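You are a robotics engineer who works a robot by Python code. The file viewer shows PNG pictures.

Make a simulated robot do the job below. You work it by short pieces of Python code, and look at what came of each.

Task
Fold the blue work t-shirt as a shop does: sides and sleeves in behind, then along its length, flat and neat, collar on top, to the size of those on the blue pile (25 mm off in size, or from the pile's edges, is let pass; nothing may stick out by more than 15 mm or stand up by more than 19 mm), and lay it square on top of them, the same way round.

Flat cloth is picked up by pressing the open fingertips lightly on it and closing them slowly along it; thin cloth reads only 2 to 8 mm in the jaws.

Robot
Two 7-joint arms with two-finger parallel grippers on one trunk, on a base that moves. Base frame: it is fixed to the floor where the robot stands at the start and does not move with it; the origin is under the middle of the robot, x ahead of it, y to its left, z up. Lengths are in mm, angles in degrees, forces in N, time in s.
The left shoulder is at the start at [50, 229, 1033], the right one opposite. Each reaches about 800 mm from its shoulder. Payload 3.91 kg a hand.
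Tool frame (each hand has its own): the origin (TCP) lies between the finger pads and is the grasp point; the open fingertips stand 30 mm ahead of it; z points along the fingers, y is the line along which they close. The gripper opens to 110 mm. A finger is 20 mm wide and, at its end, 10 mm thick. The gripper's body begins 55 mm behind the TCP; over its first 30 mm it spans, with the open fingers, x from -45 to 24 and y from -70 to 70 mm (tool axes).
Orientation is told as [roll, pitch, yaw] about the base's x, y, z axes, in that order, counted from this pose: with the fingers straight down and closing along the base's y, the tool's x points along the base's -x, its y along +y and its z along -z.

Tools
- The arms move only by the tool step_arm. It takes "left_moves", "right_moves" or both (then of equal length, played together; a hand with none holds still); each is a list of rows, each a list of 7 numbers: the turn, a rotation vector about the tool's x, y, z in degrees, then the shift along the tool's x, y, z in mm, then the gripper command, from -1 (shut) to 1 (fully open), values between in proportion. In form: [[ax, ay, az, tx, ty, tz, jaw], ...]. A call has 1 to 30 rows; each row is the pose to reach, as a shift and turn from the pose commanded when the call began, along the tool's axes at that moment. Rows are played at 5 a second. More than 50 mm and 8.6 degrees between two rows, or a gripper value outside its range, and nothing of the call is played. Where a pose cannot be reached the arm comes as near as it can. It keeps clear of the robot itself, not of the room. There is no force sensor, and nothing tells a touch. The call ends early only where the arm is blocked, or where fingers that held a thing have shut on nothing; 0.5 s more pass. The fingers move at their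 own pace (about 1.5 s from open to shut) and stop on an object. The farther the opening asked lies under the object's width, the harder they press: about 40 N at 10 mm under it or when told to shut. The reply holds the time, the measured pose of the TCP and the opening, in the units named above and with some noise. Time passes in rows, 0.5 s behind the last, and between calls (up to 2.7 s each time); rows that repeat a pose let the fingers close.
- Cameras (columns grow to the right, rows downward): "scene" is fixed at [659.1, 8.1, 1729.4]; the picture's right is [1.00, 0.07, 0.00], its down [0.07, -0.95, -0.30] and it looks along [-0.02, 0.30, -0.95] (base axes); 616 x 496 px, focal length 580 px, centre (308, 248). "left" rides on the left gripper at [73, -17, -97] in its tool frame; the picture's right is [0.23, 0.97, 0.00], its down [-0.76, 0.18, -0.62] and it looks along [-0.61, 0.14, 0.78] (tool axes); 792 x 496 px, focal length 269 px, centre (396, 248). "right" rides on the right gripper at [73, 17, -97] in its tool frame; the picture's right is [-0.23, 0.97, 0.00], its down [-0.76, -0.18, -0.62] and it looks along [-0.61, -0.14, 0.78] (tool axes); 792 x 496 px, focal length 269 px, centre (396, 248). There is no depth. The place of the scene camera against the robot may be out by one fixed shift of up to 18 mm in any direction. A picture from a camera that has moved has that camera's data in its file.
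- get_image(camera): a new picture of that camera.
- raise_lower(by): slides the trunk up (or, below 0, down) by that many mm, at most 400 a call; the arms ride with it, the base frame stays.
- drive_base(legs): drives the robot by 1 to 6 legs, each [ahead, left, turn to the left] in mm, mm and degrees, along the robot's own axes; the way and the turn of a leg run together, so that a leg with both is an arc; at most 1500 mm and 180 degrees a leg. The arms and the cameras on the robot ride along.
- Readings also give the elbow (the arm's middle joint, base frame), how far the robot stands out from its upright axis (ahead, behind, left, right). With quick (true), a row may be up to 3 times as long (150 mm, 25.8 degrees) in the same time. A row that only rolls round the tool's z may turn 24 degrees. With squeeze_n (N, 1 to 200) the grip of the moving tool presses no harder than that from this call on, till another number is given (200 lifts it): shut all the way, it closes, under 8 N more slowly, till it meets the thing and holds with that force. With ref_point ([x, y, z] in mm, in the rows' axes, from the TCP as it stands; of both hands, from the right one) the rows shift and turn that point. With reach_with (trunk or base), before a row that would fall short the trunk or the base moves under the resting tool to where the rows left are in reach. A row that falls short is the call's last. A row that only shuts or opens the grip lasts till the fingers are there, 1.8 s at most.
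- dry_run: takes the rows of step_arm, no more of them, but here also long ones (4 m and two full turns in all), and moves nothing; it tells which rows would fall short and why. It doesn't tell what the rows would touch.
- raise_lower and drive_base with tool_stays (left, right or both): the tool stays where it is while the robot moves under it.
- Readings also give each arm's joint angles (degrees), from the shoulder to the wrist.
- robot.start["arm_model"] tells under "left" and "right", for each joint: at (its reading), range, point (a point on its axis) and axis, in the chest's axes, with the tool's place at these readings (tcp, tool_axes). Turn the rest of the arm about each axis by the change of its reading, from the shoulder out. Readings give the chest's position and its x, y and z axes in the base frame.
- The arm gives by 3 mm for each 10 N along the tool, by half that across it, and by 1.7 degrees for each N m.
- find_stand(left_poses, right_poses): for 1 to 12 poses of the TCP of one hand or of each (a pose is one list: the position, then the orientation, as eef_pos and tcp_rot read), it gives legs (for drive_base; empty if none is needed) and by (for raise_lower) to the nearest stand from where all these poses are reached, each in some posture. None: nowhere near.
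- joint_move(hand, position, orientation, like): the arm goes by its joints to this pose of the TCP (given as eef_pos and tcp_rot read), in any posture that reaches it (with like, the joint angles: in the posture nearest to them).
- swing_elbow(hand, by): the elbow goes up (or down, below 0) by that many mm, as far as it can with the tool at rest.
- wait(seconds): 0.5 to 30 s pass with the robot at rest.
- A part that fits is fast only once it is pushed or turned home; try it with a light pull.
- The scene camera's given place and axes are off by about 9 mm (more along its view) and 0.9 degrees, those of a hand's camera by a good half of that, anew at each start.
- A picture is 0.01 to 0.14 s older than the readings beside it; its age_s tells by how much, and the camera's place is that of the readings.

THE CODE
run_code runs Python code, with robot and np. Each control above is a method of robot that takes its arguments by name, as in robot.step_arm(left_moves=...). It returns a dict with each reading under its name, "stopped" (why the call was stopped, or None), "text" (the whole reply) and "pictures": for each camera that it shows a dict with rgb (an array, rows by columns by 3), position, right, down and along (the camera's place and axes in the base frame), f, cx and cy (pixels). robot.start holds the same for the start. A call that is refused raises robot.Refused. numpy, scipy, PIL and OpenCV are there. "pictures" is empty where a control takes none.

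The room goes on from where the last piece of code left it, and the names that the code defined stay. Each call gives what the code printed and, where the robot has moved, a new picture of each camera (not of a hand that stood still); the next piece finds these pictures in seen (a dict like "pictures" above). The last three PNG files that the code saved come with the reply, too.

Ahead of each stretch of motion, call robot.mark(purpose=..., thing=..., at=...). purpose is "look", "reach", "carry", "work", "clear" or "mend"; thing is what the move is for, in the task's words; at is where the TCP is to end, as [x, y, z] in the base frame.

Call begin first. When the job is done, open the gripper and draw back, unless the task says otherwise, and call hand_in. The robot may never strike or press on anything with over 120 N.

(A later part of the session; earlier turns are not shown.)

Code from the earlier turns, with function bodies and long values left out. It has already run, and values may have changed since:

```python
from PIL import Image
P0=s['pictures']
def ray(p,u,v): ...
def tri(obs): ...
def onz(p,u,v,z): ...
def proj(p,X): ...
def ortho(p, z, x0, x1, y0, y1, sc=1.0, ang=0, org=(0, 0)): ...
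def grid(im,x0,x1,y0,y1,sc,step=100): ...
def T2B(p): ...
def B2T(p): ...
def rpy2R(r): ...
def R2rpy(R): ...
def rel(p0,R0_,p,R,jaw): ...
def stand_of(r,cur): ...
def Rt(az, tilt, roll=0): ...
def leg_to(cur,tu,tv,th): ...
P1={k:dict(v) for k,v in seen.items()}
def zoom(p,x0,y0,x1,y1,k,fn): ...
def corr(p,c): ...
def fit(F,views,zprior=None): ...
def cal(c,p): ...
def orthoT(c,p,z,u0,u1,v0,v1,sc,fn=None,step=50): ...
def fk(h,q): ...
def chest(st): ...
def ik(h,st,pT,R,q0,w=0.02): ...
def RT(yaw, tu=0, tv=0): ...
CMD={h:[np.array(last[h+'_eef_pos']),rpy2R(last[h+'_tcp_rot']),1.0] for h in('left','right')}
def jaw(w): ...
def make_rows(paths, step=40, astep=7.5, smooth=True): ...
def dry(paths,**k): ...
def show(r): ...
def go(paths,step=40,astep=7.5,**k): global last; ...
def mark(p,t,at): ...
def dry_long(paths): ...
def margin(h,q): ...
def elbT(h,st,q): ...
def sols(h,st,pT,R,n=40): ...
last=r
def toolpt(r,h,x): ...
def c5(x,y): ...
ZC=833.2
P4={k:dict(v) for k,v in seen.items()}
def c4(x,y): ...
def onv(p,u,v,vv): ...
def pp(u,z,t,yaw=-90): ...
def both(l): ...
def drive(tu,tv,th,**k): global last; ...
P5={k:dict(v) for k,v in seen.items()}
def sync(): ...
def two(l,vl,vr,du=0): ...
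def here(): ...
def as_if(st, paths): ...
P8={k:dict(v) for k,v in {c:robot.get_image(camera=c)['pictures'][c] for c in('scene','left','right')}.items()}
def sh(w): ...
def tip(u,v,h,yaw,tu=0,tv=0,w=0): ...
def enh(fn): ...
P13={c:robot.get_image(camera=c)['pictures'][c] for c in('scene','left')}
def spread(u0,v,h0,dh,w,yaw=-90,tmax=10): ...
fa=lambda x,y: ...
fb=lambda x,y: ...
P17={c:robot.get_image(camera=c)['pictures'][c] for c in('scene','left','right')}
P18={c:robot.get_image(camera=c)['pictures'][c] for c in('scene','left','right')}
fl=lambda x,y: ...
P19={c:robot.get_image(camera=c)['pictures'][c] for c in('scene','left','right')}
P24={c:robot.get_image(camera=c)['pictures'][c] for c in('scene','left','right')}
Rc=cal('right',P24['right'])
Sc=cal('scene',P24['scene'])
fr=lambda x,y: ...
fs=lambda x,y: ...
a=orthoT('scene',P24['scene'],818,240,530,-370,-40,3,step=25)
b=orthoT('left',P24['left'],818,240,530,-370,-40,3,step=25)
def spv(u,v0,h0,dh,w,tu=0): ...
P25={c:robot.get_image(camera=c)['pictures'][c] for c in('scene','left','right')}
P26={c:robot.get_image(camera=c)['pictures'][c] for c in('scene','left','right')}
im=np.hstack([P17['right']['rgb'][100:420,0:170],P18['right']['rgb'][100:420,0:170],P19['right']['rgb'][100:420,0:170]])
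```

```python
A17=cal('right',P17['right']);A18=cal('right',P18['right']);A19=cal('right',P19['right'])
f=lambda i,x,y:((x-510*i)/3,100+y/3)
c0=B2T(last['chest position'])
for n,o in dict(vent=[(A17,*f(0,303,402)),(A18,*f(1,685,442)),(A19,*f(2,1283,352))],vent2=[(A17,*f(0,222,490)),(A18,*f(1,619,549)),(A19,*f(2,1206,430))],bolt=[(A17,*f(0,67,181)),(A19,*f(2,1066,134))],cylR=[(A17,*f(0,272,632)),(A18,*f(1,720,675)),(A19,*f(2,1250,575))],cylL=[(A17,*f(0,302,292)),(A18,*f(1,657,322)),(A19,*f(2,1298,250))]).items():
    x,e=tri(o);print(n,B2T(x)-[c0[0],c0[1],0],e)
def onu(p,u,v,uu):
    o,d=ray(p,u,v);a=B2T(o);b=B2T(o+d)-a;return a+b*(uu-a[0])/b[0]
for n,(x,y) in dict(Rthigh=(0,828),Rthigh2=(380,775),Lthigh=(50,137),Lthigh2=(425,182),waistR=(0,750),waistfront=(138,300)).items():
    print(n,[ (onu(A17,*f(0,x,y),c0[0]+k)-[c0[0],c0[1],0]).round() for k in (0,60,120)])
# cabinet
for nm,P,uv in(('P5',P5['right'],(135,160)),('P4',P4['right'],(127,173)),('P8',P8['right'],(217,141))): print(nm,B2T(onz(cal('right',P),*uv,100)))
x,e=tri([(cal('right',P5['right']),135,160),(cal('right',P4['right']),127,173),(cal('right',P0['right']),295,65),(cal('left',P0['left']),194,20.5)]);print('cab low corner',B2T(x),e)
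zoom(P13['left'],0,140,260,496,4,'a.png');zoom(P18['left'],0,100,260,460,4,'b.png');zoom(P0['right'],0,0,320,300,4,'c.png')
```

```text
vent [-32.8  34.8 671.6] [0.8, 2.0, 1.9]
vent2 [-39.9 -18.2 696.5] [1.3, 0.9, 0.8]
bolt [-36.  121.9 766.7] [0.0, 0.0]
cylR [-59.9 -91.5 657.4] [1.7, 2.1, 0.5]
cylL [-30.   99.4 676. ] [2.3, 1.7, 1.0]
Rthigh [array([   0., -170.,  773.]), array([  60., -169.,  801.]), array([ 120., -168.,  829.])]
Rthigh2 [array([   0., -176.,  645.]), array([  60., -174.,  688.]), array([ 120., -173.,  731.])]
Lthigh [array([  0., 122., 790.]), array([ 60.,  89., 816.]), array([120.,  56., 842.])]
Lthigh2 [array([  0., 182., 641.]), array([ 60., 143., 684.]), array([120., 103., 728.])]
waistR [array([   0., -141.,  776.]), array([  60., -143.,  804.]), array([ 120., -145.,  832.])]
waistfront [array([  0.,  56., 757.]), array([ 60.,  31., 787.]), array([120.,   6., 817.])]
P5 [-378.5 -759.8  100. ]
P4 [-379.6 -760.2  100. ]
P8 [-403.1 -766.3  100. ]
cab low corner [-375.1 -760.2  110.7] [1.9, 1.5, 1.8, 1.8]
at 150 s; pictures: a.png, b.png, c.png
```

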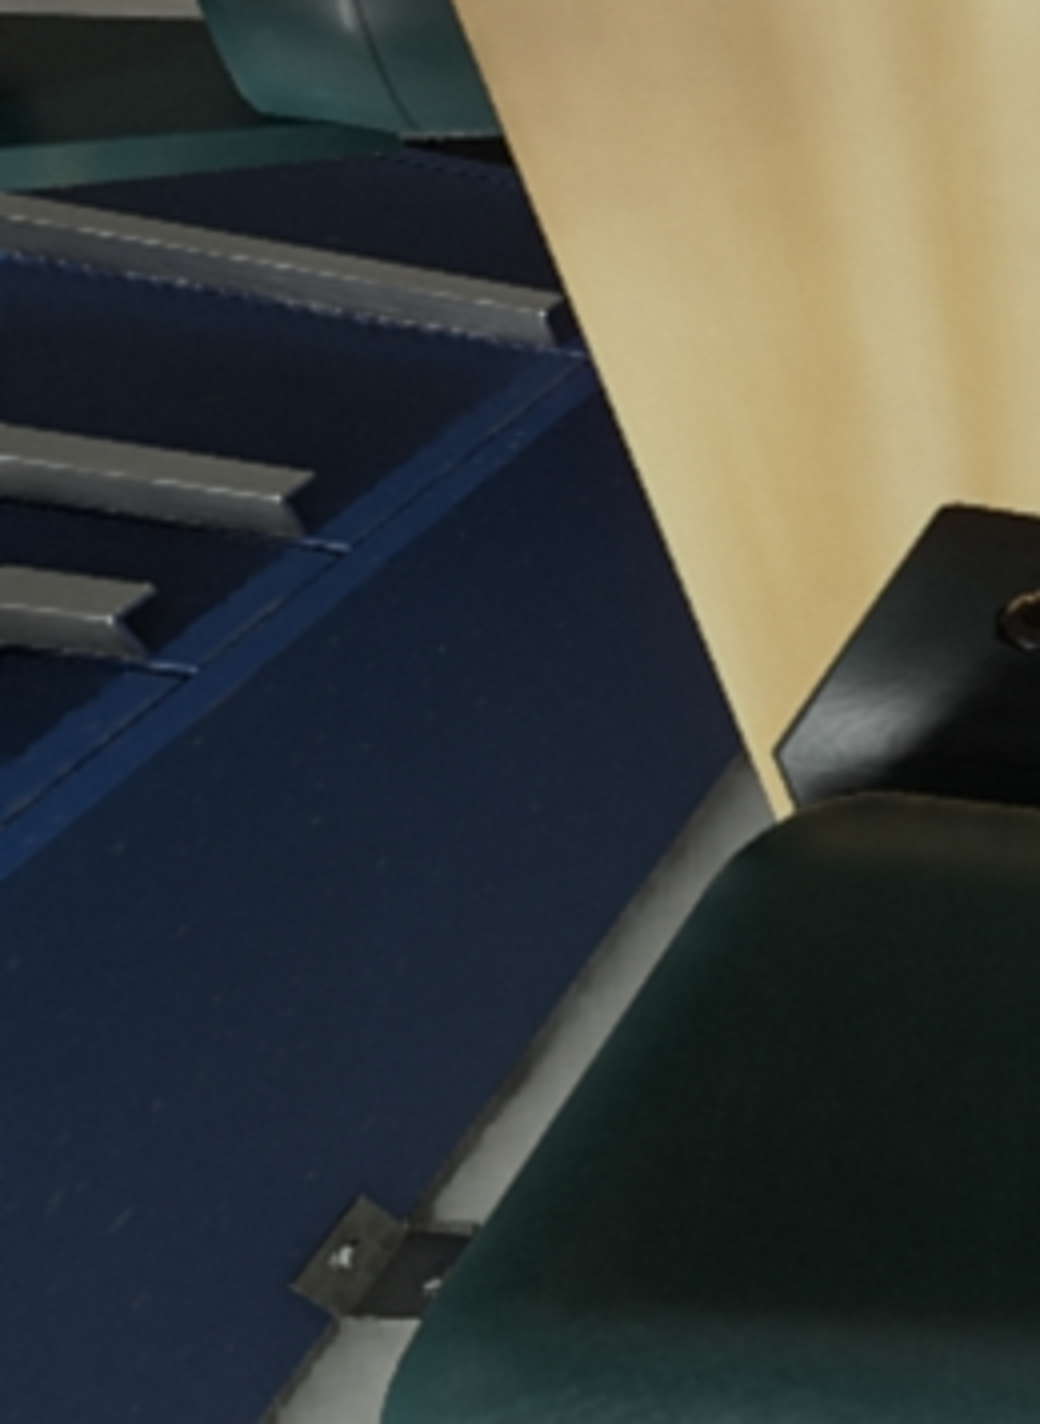

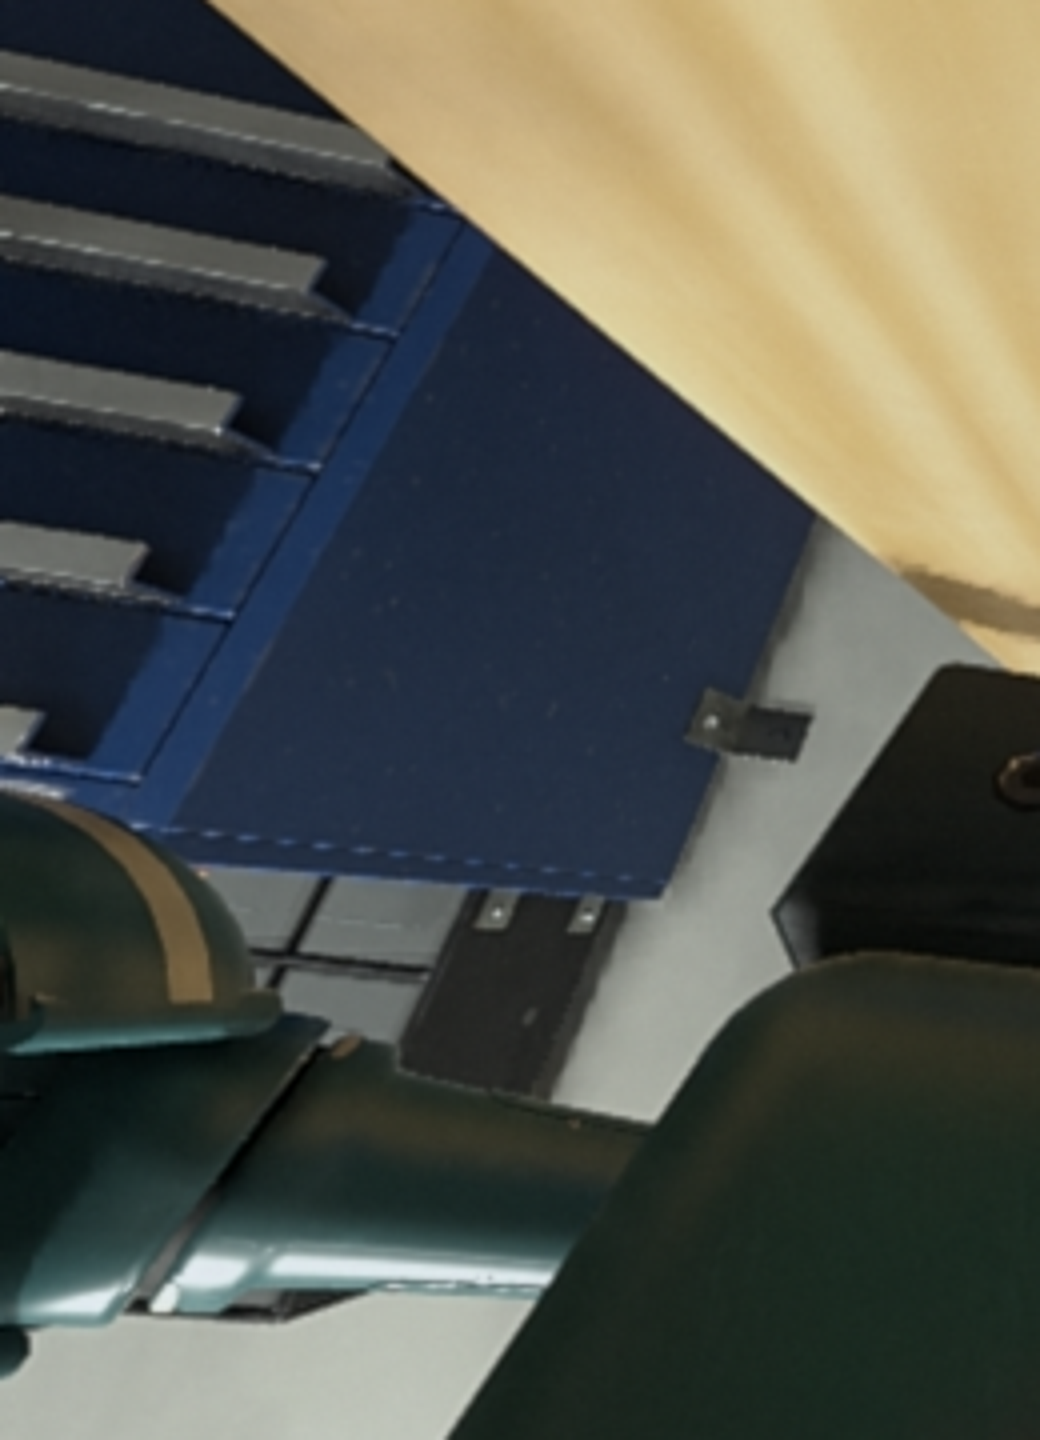

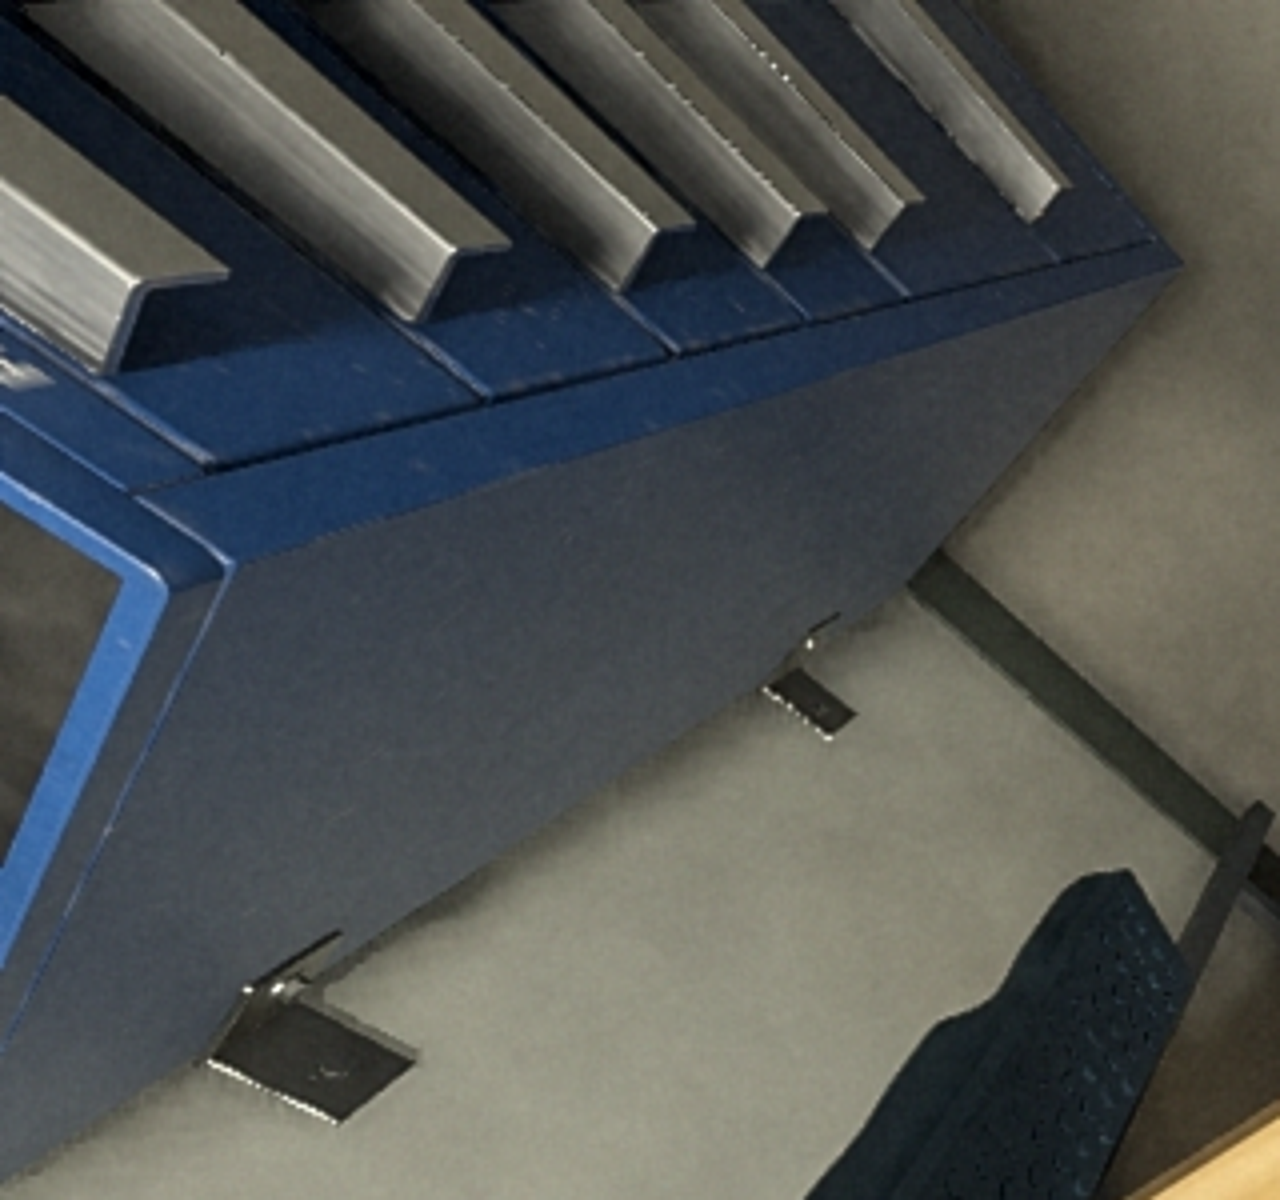

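```python
Lc=cal('left',P18['left'])
print('cab top',onu(Lc,150/4,100+830/4,-377),onu(Lc,665/4,100+897/4,-377),onu(cal('right',P0['right']),165/4,590/4,-377))
import re,io,contextlib
def test(st,seq,un=277,uf=468):
    # seq: (v,h,far lean u,near lean u,lean v,near yaw)
    L=[tip(uf,v,h,-180,a,tv,w=40) for v,h,a,b,tv,y in seq];Rr=[tip(un,v,h,y,b,tv,w=40) for v,h,a,b,tv,y in seq]
    rows,_=make_rows(as_if(st,{'left':L,'right':Rr}),4000,179)
    t=robot.dry_run(left_moves=rows['left'],right_moves=rows['right'])['text']
    return ' | '.join(re.sub(r'; (another|no clear|the last|with reach).*','',l).replace(' hand would fall short','').replace(' (1 is at the shoulder)','') for l in t.split('\n'))
for st in [(-150,-520,-10,1033),(-150,-560,-5,1033),(-170,-540,-15,1033),(-130,-500,-10,1033)]:
    for a,b,y in[(30,30,-180),(35,35,-180),(30,20,0),(35,30,0)]:
        seq=[(-700,60,a,b,0,y),(-700,3,a,b,0,y),(-660,300,a,b,0,y),(-540,210,a,b,0,y),(-410,12,a,b,0,y),(-600,370,a+5,b+5,-15,y)]
        print(st,a,b,y,test(st,seq))
```

```text
cab top [-377.  -772.7  954.9] [ -377.  -1241.1   967.4] [-377.  -779.8  953.6]
(-150, -520, -10, 1033) 30 30 -180 every row is in reach
(-150, -520, -10, 1033) 35 35 -180 every row is in reach
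(-150, -520, -10, 1033) 30 20 0 every row is in reach
(-150, -520, -10, 1033) 35 30 0 every row is in reach
(-150, -560, -5, 1033) 30 30 -180 every row is in reach
(-150, -560, -5, 1033) 35 35 -180 every row is in reach
(-150, -560, -5, 1033) 30 20 0 every row is in reach
(-150, -560, -5, 1033) 35 30 0 every row is in reach
(-170, -540, -15, 1033) 30 30 -180 every row is in reach
(-170, -540, -15, 1033) 35 35 -180 every row is in reach
(-170, -540, -15, 1033) 30 20 0 right: row 5 (row 5: joint 2 at its end; short by 14.0 mm and 0.0 degrees
(-170, -540, -15, 1033) 35 30 0 every row is in reach
(-130, -500, -10, 1033) 30 30 -180 every row is in reach
(-130, -500, -10, 1033) 35 35 -180 every row is in reach
(-130, -500, -10, 1033) 30 20 0 every row is in reach
(-130, -500, -10, 1033) 35 30 0 every row is in reach
at 150 s; pictures: scene
```

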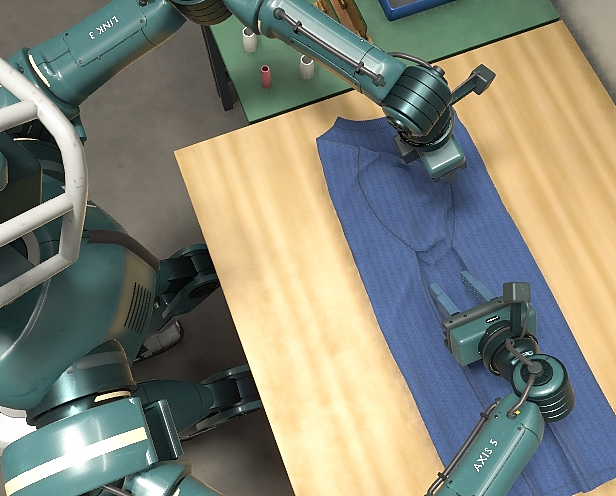

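```python
TU=30
mark('reach','blue work t-shirt, hem of the strip',[470,-720,ZC+90])
r=drive(-135,-510,-10);sync()
pth={'left':[tip(470,-700,105,-180,TU,0,w=60)],'right':[tip(280,-715,95,-180,TU,0,w=60)]}
dry_long(pth)
r=go(pth,step=30,astep=8.4)
P27={c:robot.get_image(camera=c)['pictures'][c] for c in('scene','left','right')}
a=orthoT('left',P27['left'],807,180,620,-900,-500,2,step=25);b=orthoT('right',P27['right'],807,180,620,-900,-500,2,step=25)
Image.fromarray(np.hstack([a,b])).save('a.png')
orthoT('scene',P27['scene'],808,200,550,-800,-20,1.5,'b.png')
```

```text
left T [ 436.9 -604.2  961.2] err [4.1 3.7 0.2] rot [-0.1, 21.8, -164.8] w 59.6 q [109.9, 8.5, -101.6, 69.9, 92.3, -78.3, -118.7] elb [ 242.5 -318.8 1134.9]
right T [ 362.  -783.8  902.5] err [4.7 2.3 0.8] rot [0.1, 51.9, -74.7] w 38.6 q [94.2, 49.7, -99.2, 77.7, -35.9, 65.1, -76.5] elb [   45.5 -1003.9  1046. ]
t 153.1 stopped None base [-139.  -514.7   15.1] chest [-138.8 -512.8 1033.7] [630.0, 300.0, 320.0, 520.0]
1 rows: every row is in reach
left T [ 455.  -700.   934.5] err [0.  0.  0.3] rot [0.0, 29.9, -154.9] w 59.6 q [104.3, -13.6, -104.6, 44.2, 84.7, -76.2, -110.5] elb [ 218.  -434.5 1103. ]
right T [ 265.4 -714.5  923.8] err [ 0.4  0.5 -0.4] rot [-0.3, 30.0, -155.1] w 59.6 q [131.0, 39.6, -123.5, 127.6, -99.1, 58.9, 79.0] elb [  32.7 -962.8 1190. ]
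t 156.1 stopped None base [-138.9 -514.9   15.1] chest [-138.7 -513.  1034.4] [650.0, 300.0, 300.0, 480.0]
at 156 s; pictures: scene, right, left, a.png, b.png
```

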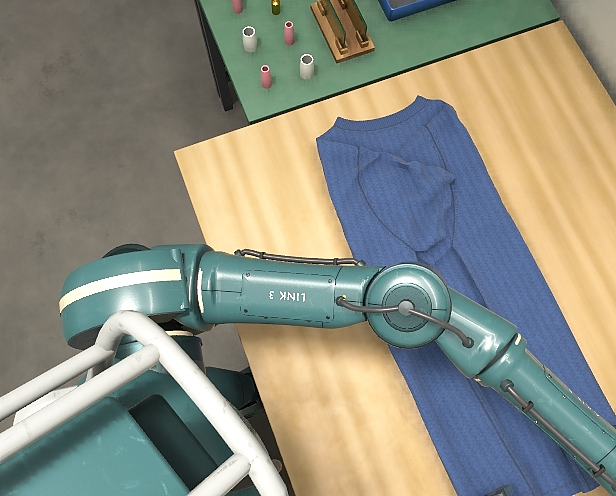

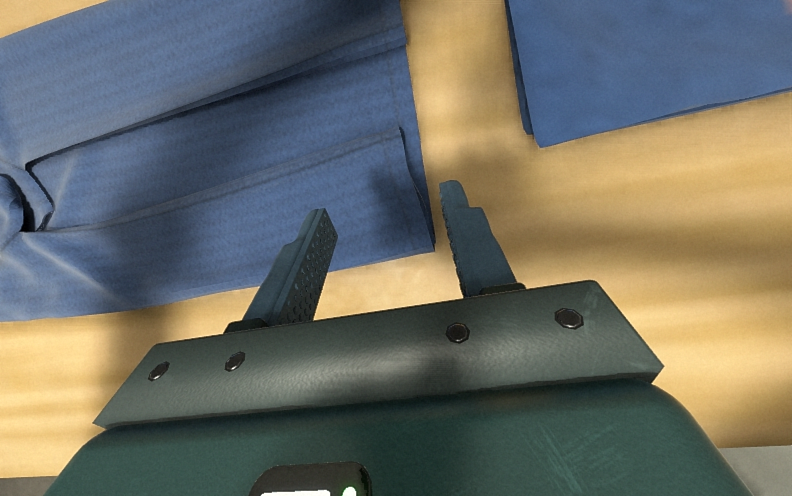

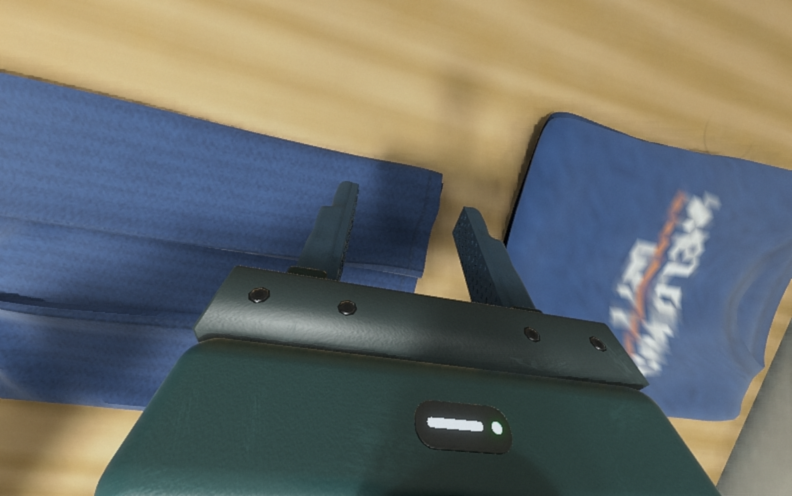

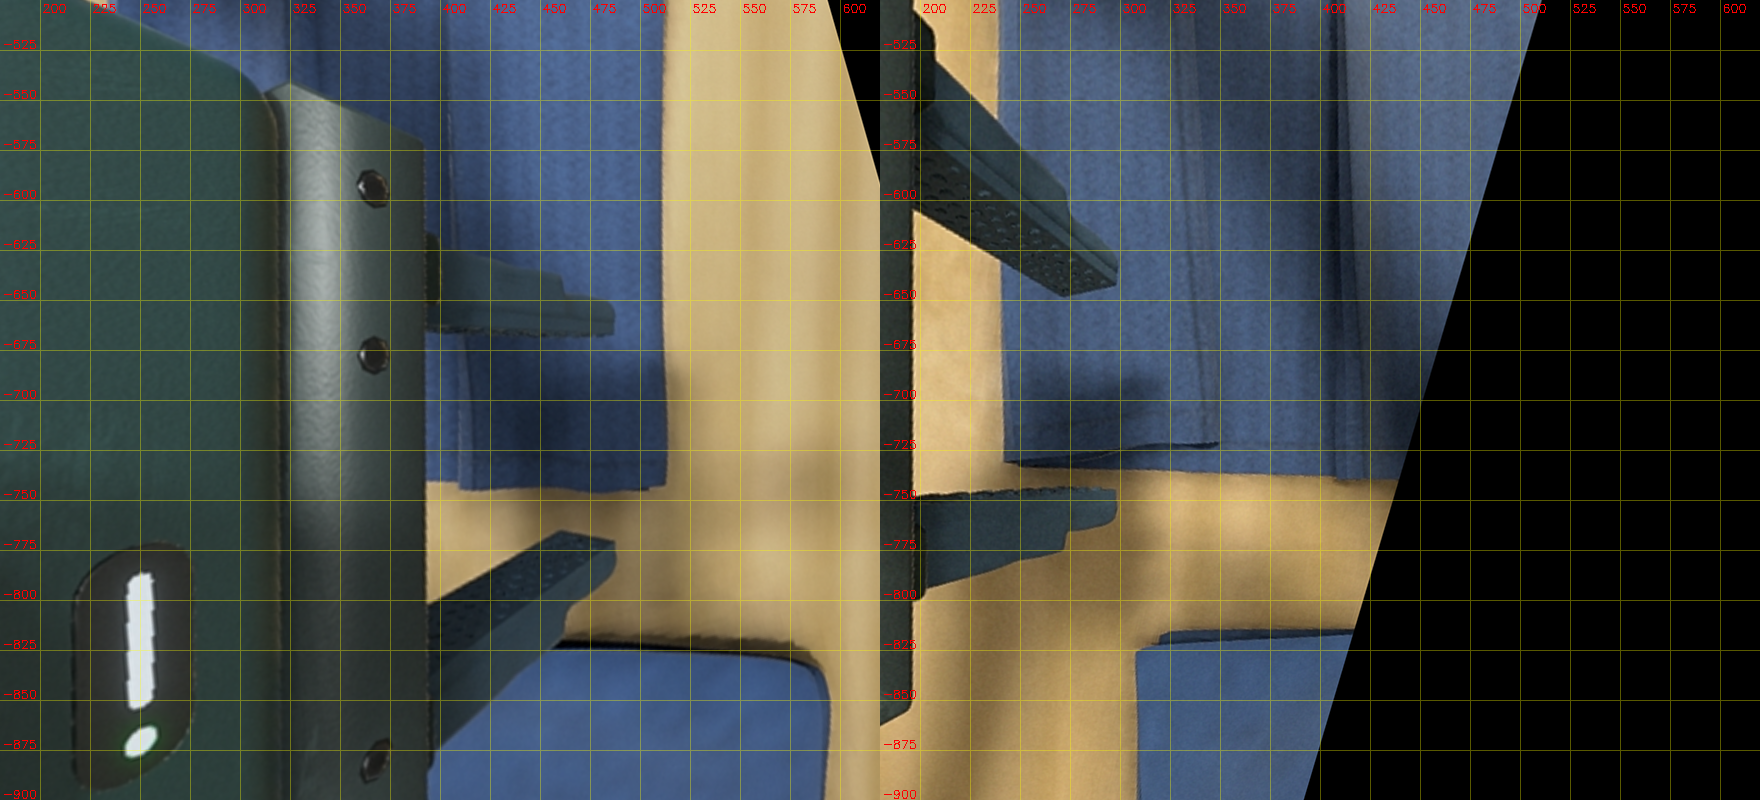

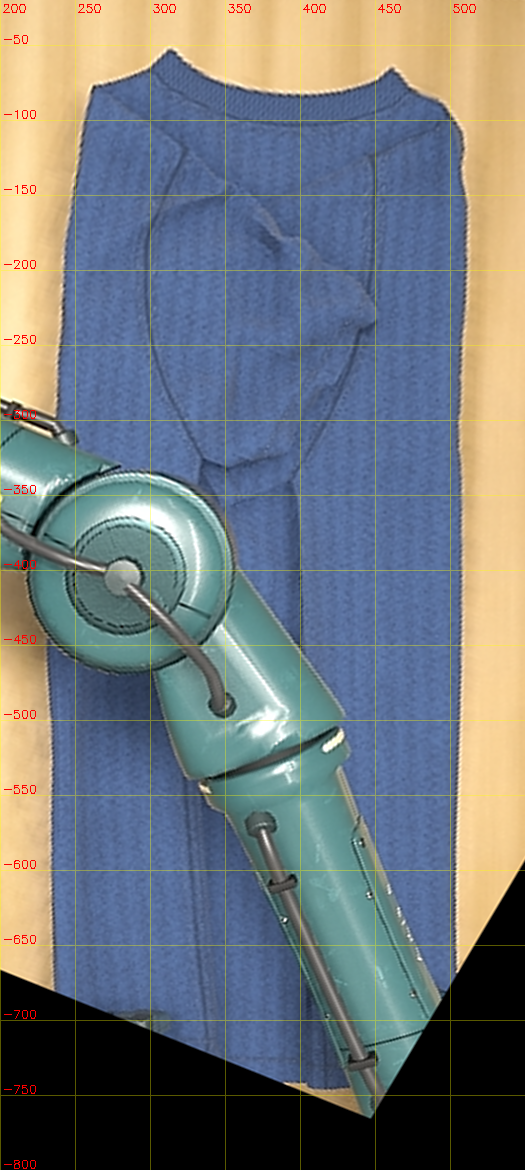

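```python
zoom(P27['left'],492,90,792,440,4,'a.png');zoom(P5['right'],440,80,640,310,6,'b.png')
L27=cal('left',P27['left']);R5=cal('right',P5['right']);R27=cal('right',P27['right'])
ims=[orthoT(c,p,830,270,620,-1200,-780,1.4,step=25) for c,p in(('left',P27['left']),('right',P5['right']),('right',P1['right']),('right',P27['right']))]
Image.fromarray(np.vstack([np.hstack(ims[:2]),np.hstack(ims[2:])])).save('c.png')
```

```text
at 156 s; pictures: a.png, b.png, c.png
```

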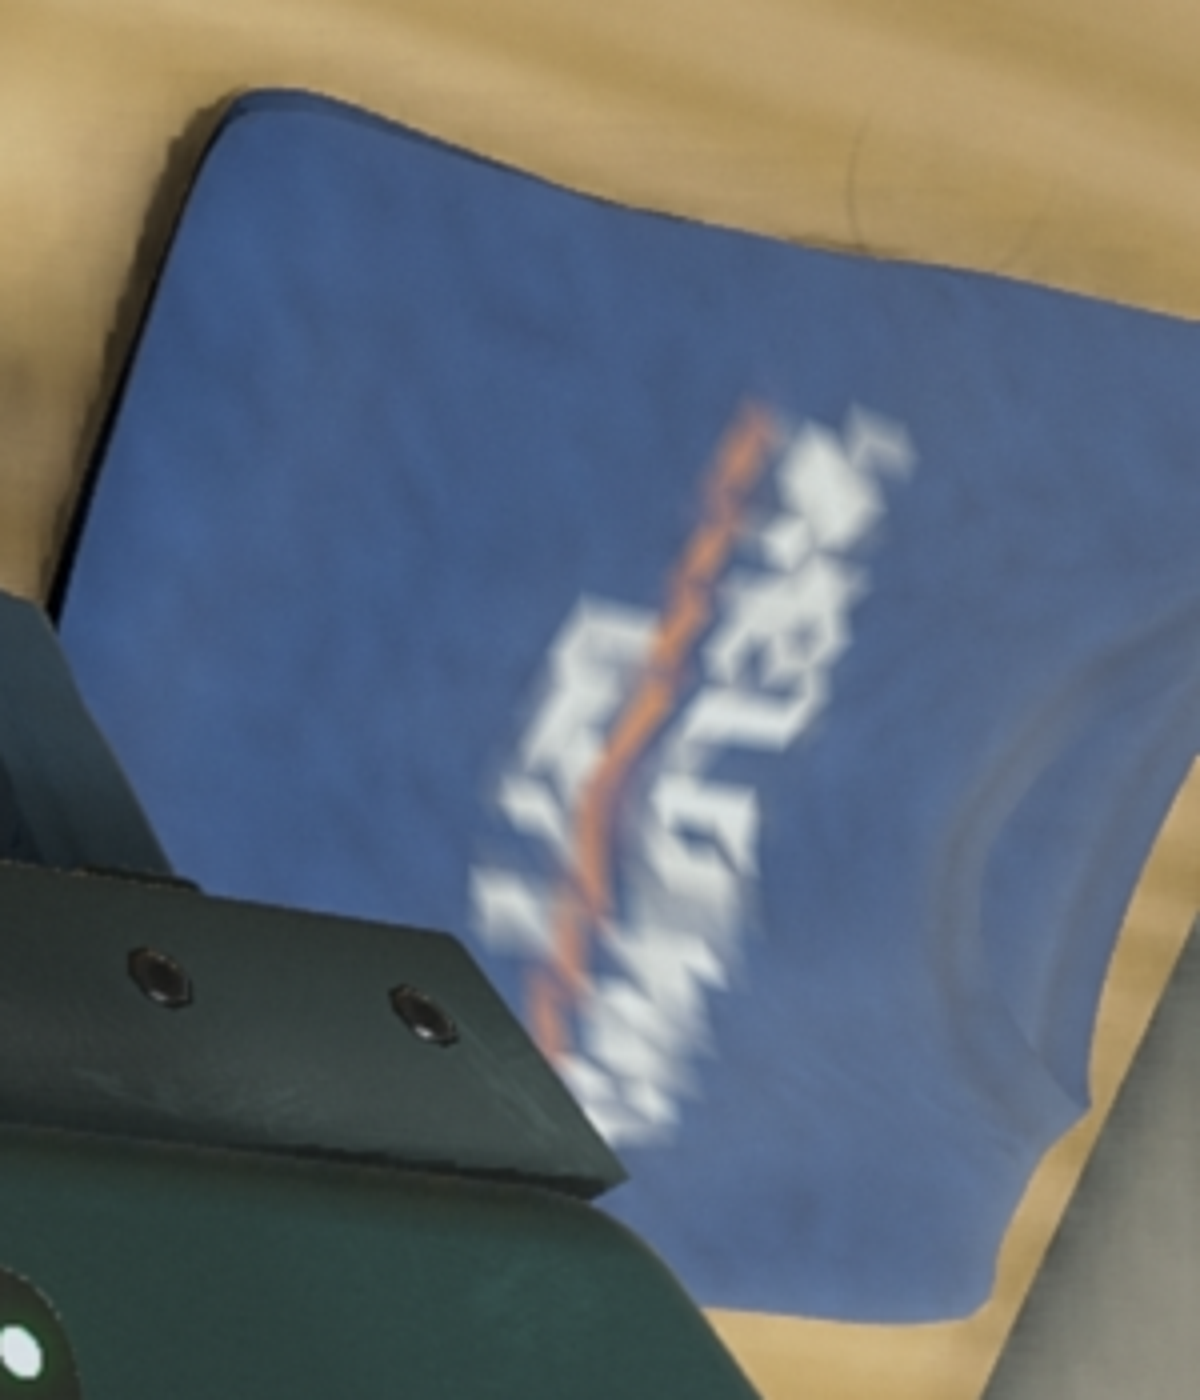

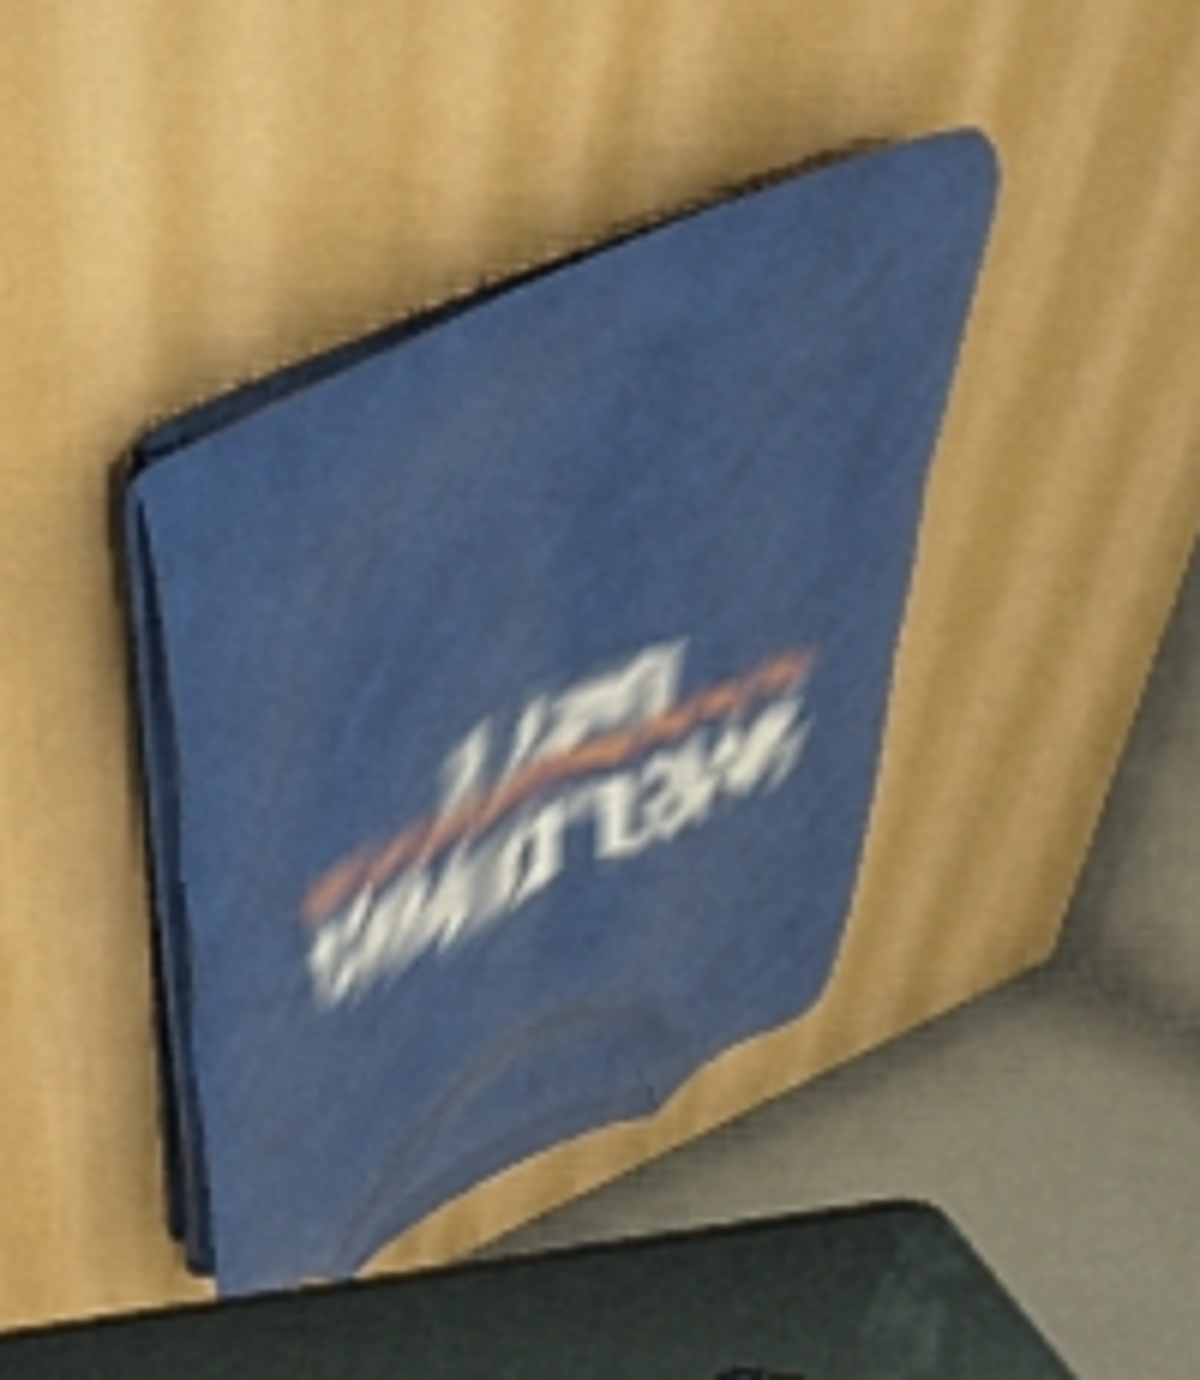

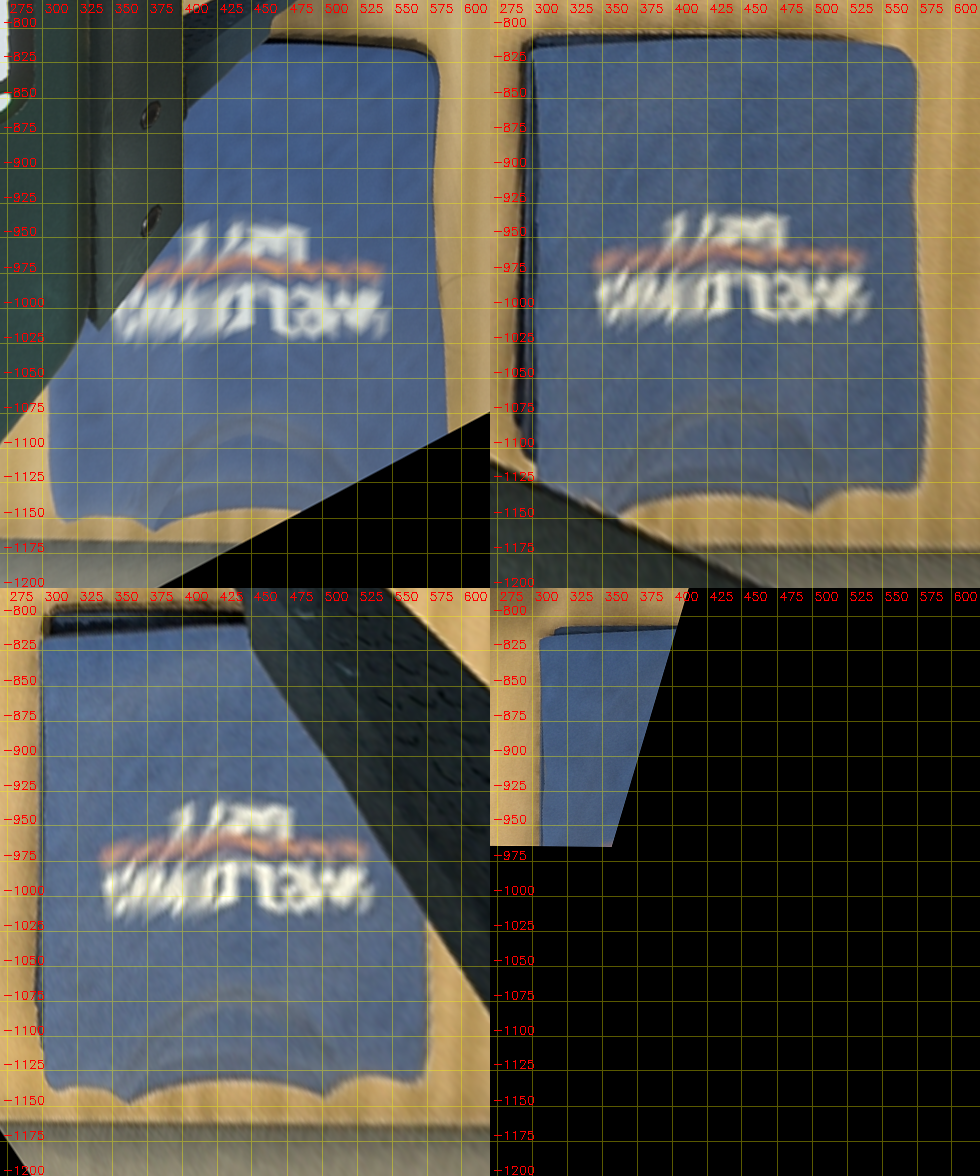

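```python
def edge(u,vin,sgn,w,hin,hout,tu,wcmd=None,dh=0,tmax=10):
    t=min(tmax,np.degrees(np.arcsin(min(1,(hin-hout)/(w+10)))))
    hc=(hin+hout)/2+10*np.sin(np.radians(tu))+dh
    return tip(u,vin+sgn*w/2,hc,-180,tu,-sgn*t,w=w if wcmd is None else wcmd)
def hem(w,wcmd=None,dh=0): return edge(474,-695,-1,w,1.2,-3.2,TU,wcmd,dh),edge(284,-685,-1,w,1.2,-3.2,TU,wcmd,dh)
def LR(l): return {'left':[x[0] for x in l],'right':[x[1] for x in l]}
mark('reach','blue work t-shirt, hem corners',hem(58)[0][0])
r=go(LR([hem(58,dh=22),hem(58)]),step=[28,8])
Pa={c:robot.get_image(camera=c)['pictures'][c] for c in('left','right')}
mark('work','blue work t-shirt, pinch the hem',hem(5)[0][0])
r=go(LR([hem(w) for w in (53,48,43,38,33,28,23,18,14)]+[hem(7,0),hem(5,0)]))
Pb={c:robot.get_image(camera=c)['pictures'][c] for c in('left','right')}
im=np.vstack([np.hstack([P[c]['rgb'][100:300,270:530] for c in('left','right')]) for P in(Pa,Pb)])
Image.fromarray(im).resize((im.shape[1]*3,im.shape[0]*3),Image.BICUBIC).save('a.png');enh('a.png')
```

```text
t: 157.4
left_eef_pos: [1117.4, -10.2, 860.5]
left_tcp_rot: [-3.4, 30.1, -156.1]
left_width: 59.6
left_joint angles: [88.8, -23.0, -89.8, 27.9, 60.6, -77.8, -116.2]
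left_elbow: [779.9, 100.0, 1028.0]
left hand out of reach, approached as far as the arm can: row 3 (row 3: joint 2 at its end (1 is at the shoulder); short by 6.0 mm and 0.0 degrees)
right_eef_pos: [942.4, -82.5, 855.0]
right_tcp_rot: [-3.7, 30.1, -156.1]
right_width: 59.6
right_joint angles: [118.5, 41.2, -124.9, 128.0, -114.6, 55.3, 85.4]
right_elbow: [858.1, -406.9, 1141.1]
left joints allow a turn about the tool's z of: [50.0, -290.0]
right joints allow a turn about the tool's z of: [90.0, -270.0]
trunk travel left (down, up): [-253.0, 250.0]
robot x, y, heading: [488.1, -73.8, 15.1]
stands out: [650.0, 300.0, 300.0, 490.0]
chest position: [487.4, -71.9, 1034.5]
chest axes: [[0.965, 0.2622, 0.0002], [-0.2622, 0.965, -0.0001], [-0.0002, 0.0001, 1.0]]
left T [ 458.2 -723.2  860.5] err [-0.8  2.7 27.4] rot [-3.4, 30.1, -156.1] w 59.6 q [88.8, -23.0, -89.8, 27.9, 60.6, -77.8, -116.2] elb [ 198.9 -480.7 1028. ]
right T [ 269.  -714.8  855. ] err [ 0.   1.1 21.9] rot [-3.7, 30.1, -156.1] w 59.6 q [118.5, 41.2, -124.9, 128.0, -114.6, 55.3, 85.4] elb [  55.5 -973.1 1141.1]
t 157.4 stopped None base [-139.  -514.9   15.1] chest [-138.9 -512.9 1034.5] [650.0, 300.0, 300.0, 490.0]
left T [ 457.7 -699.9  859.5] err [-1.4  2.6 26.8] rot [-10.5, 30.0, -158.1] w 0.0 q [89.0, -21.6, -91.6, 30.4, 59.4, -83.1, -116.1] elb [ 203.8 -475.1 1029.1]
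right T [ 269.4 -691.8  854.9] err [ 0.3  0.7 22.2] rot [-11.0, 29.7, -158.2] w 0.0 q [115.7, 41.7, -122.2, 127.6, -114.6, 50.9, 86.3] elb [  58.6 -975.7 1130.2]
t 160.0 stopped None base [-138.9 -514.9   15.1] chest [-138.7 -513.  1034.4] [650.0, 300.0, 300.0, 490.0]
at 160 s; pictures: scene, right, left, a.png
```

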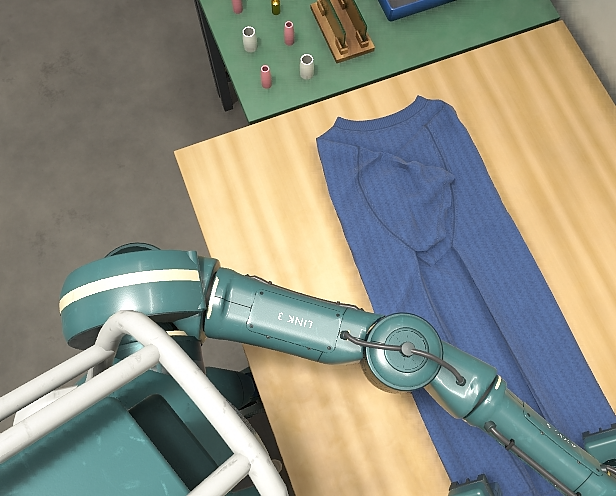

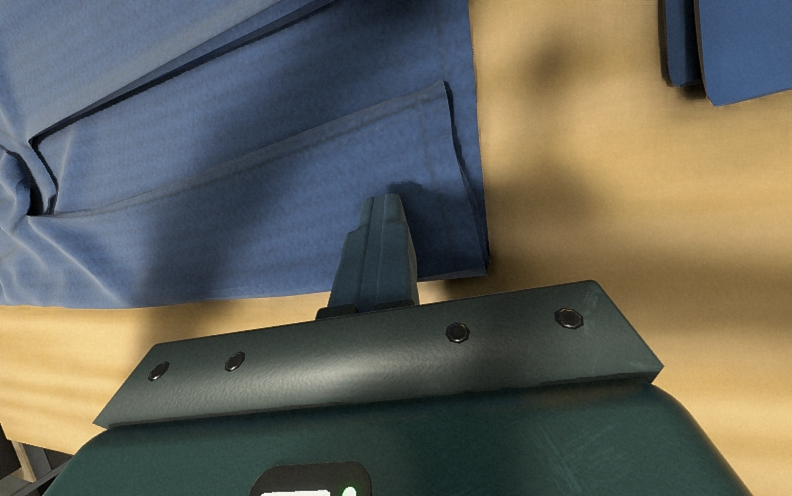

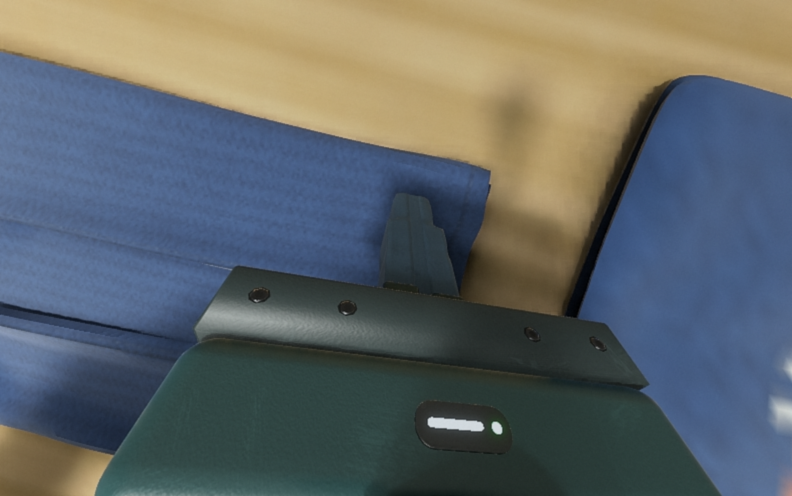

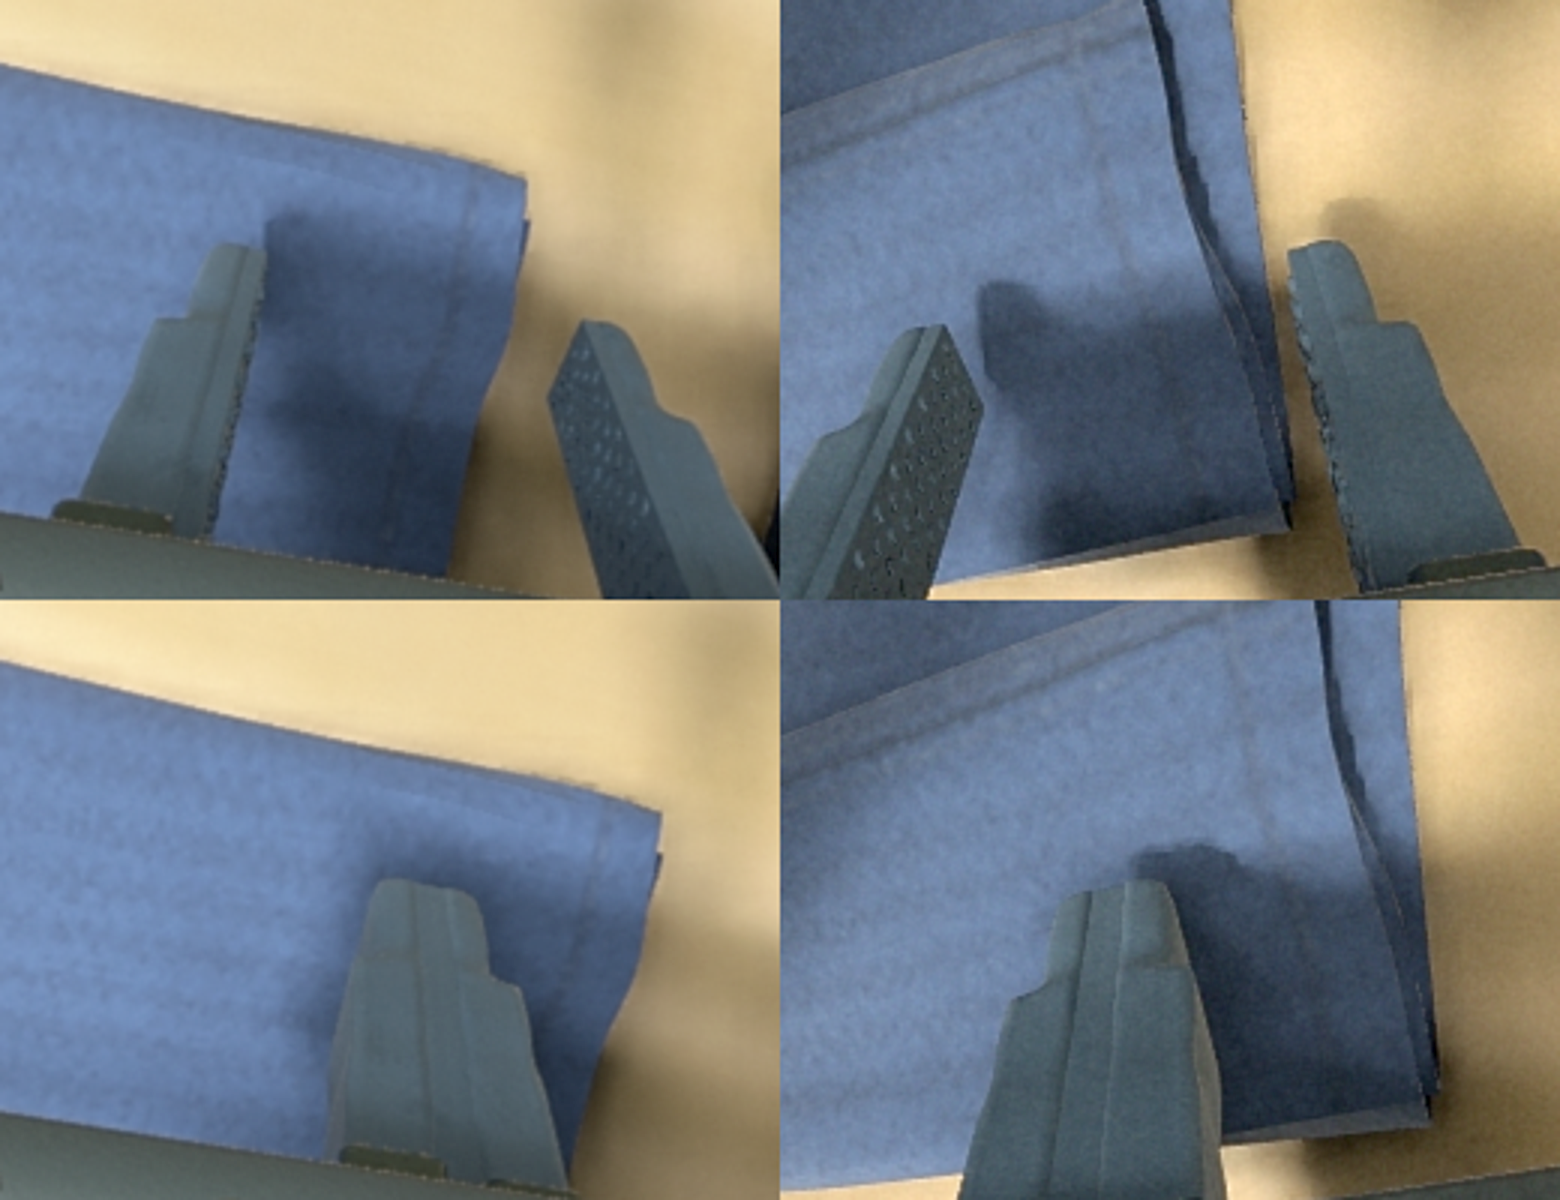

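```python
sync();CMD['left'][2]=CMD['right'][2]=-1.0
def brief(t): return ' | '.join(re.sub(r'; (another|no clear|the last|with reach).*','',l).replace(' hand would fall short','').replace(' (1 is at the shoulder)','') for l in t.split('\n'))
def go(paths,step=40,astep=7.5,check=True,**k):
    global last
    rows,end=make_rows(paths,step,astep)
    mv={h+'_moves':v for h,v in rows.items()}
    if check:
        t=robot.dry_run(**mv)['text']
        if 'every row' not in t: raise RuntimeError(t)
    r=robot.step_arm(**mv,**k);last=r
    for h in rows: CMD[h]=list(end[h])
    show(r)
    if r['stopped'] or 'out of reach' in r['text']:
        sync();raise RuntimeError(r['text'])
    return r
def fold_seq(vend):
    l=[hem(58,dh=22),hem(58),hem(5,0)]
    for v,h,tv in((-690,150,10),(-670,300,10),(-540,210,0),(vend,12,-10),(vend+30,10,0),(-600,370,-15)):
        l.append((tip(474,v,h,-180,TU,tv),tip(284,v+8,h,-180,TU,tv)))
    return LR(l)
def tst(st,p):
    rows,_=make_rows(as_if(st,p) if st else p,4000,179)
    return brief(robot.dry_run(**{h+'_moves':v for h,v in rows.items()})['text'])
for st in [(-130,-560,-10,1034),(-130,-550,-15,1034),(-125,-545,-10,1034),(-130,-575,-5,1034)]:
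    print(st,tst(st,fold_seq(-410)))
```

```text
(-130, -560, -10, 1034) right: row 7, 8, 9 (row 7: joint 2 at its end; short by 51.0 mm and 2.0 degrees
(-130, -550, -15, 1034) right: row 7, 8, 9 (row 7: joint 2 at its end; short by 74.0 mm and 3.0 degrees
(-125, -545, -10, 1034) right: row 7, 8 (row 7: joint 2 at its end; short by 29.0 mm and 1.0 degrees
(-130, -575, -5, 1034) left: row 5 (row 5: the arm would meet the robot's body; short by 12.0 mm and 0.0 degrees | right: row 5, 7, 8 (row 5: the arm would meet the other arm; short by 9.0 mm and 0.0 degrees
at 160 s; pictures: scene
```

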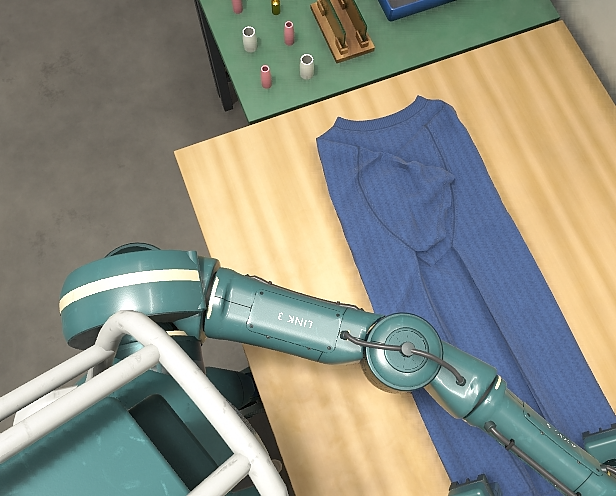

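```python
def hem(w,wcmd=None,dh=0): return edge(472,-695,-1,w,1.2,-3.2,TL,wcmd,dh,tmax=7),edge(284,-685,-1,w,1.2,-3.2,TR,wcmd,dh,tmax=7)
def fold_seq(vend,tve):
    l=[hem(58,dh=22),hem(58),hem(30),hem(5,0)]
    for v,h,tv in((-690,150,3),(-680,325,0),(-560,220,0),(vend,12,tve),(vend+35,10,tve),(-600,370,-15)):
        l.append((tip(472,v,h,-180,TL,tv),tip(284,v+8,h,-180,TR,tv)))
    return LR(l)
for TL,TR in((35,30),(38,33),(40,35)):
    for st in (None,(-135,-525,-10,1034)):
        print(TL,TR,st,tst(st,fold_seq(-430,0)))
```

```text
35 30 None left: row 6 (row 6: the arm would meet the robot's body; short by 26.0 mm and 0.0 degrees | right: row 6 (row 6: the arm would meet the other arm; short by 10.0 mm and 0.0 degrees
35 30 (-135, -525, -10, 1034) every row is in reach
38 33 None left: row 6 (row 6: the arm would meet the robot's body; short by 3.0 mm and 0.0 degrees
38 33 (-135, -525, -10, 1034) every row is in reach
40 35 None every row is in reach
40 35 (-135, -525, -10, 1034) every row is in reach
at 160 s; pictures: scene
```

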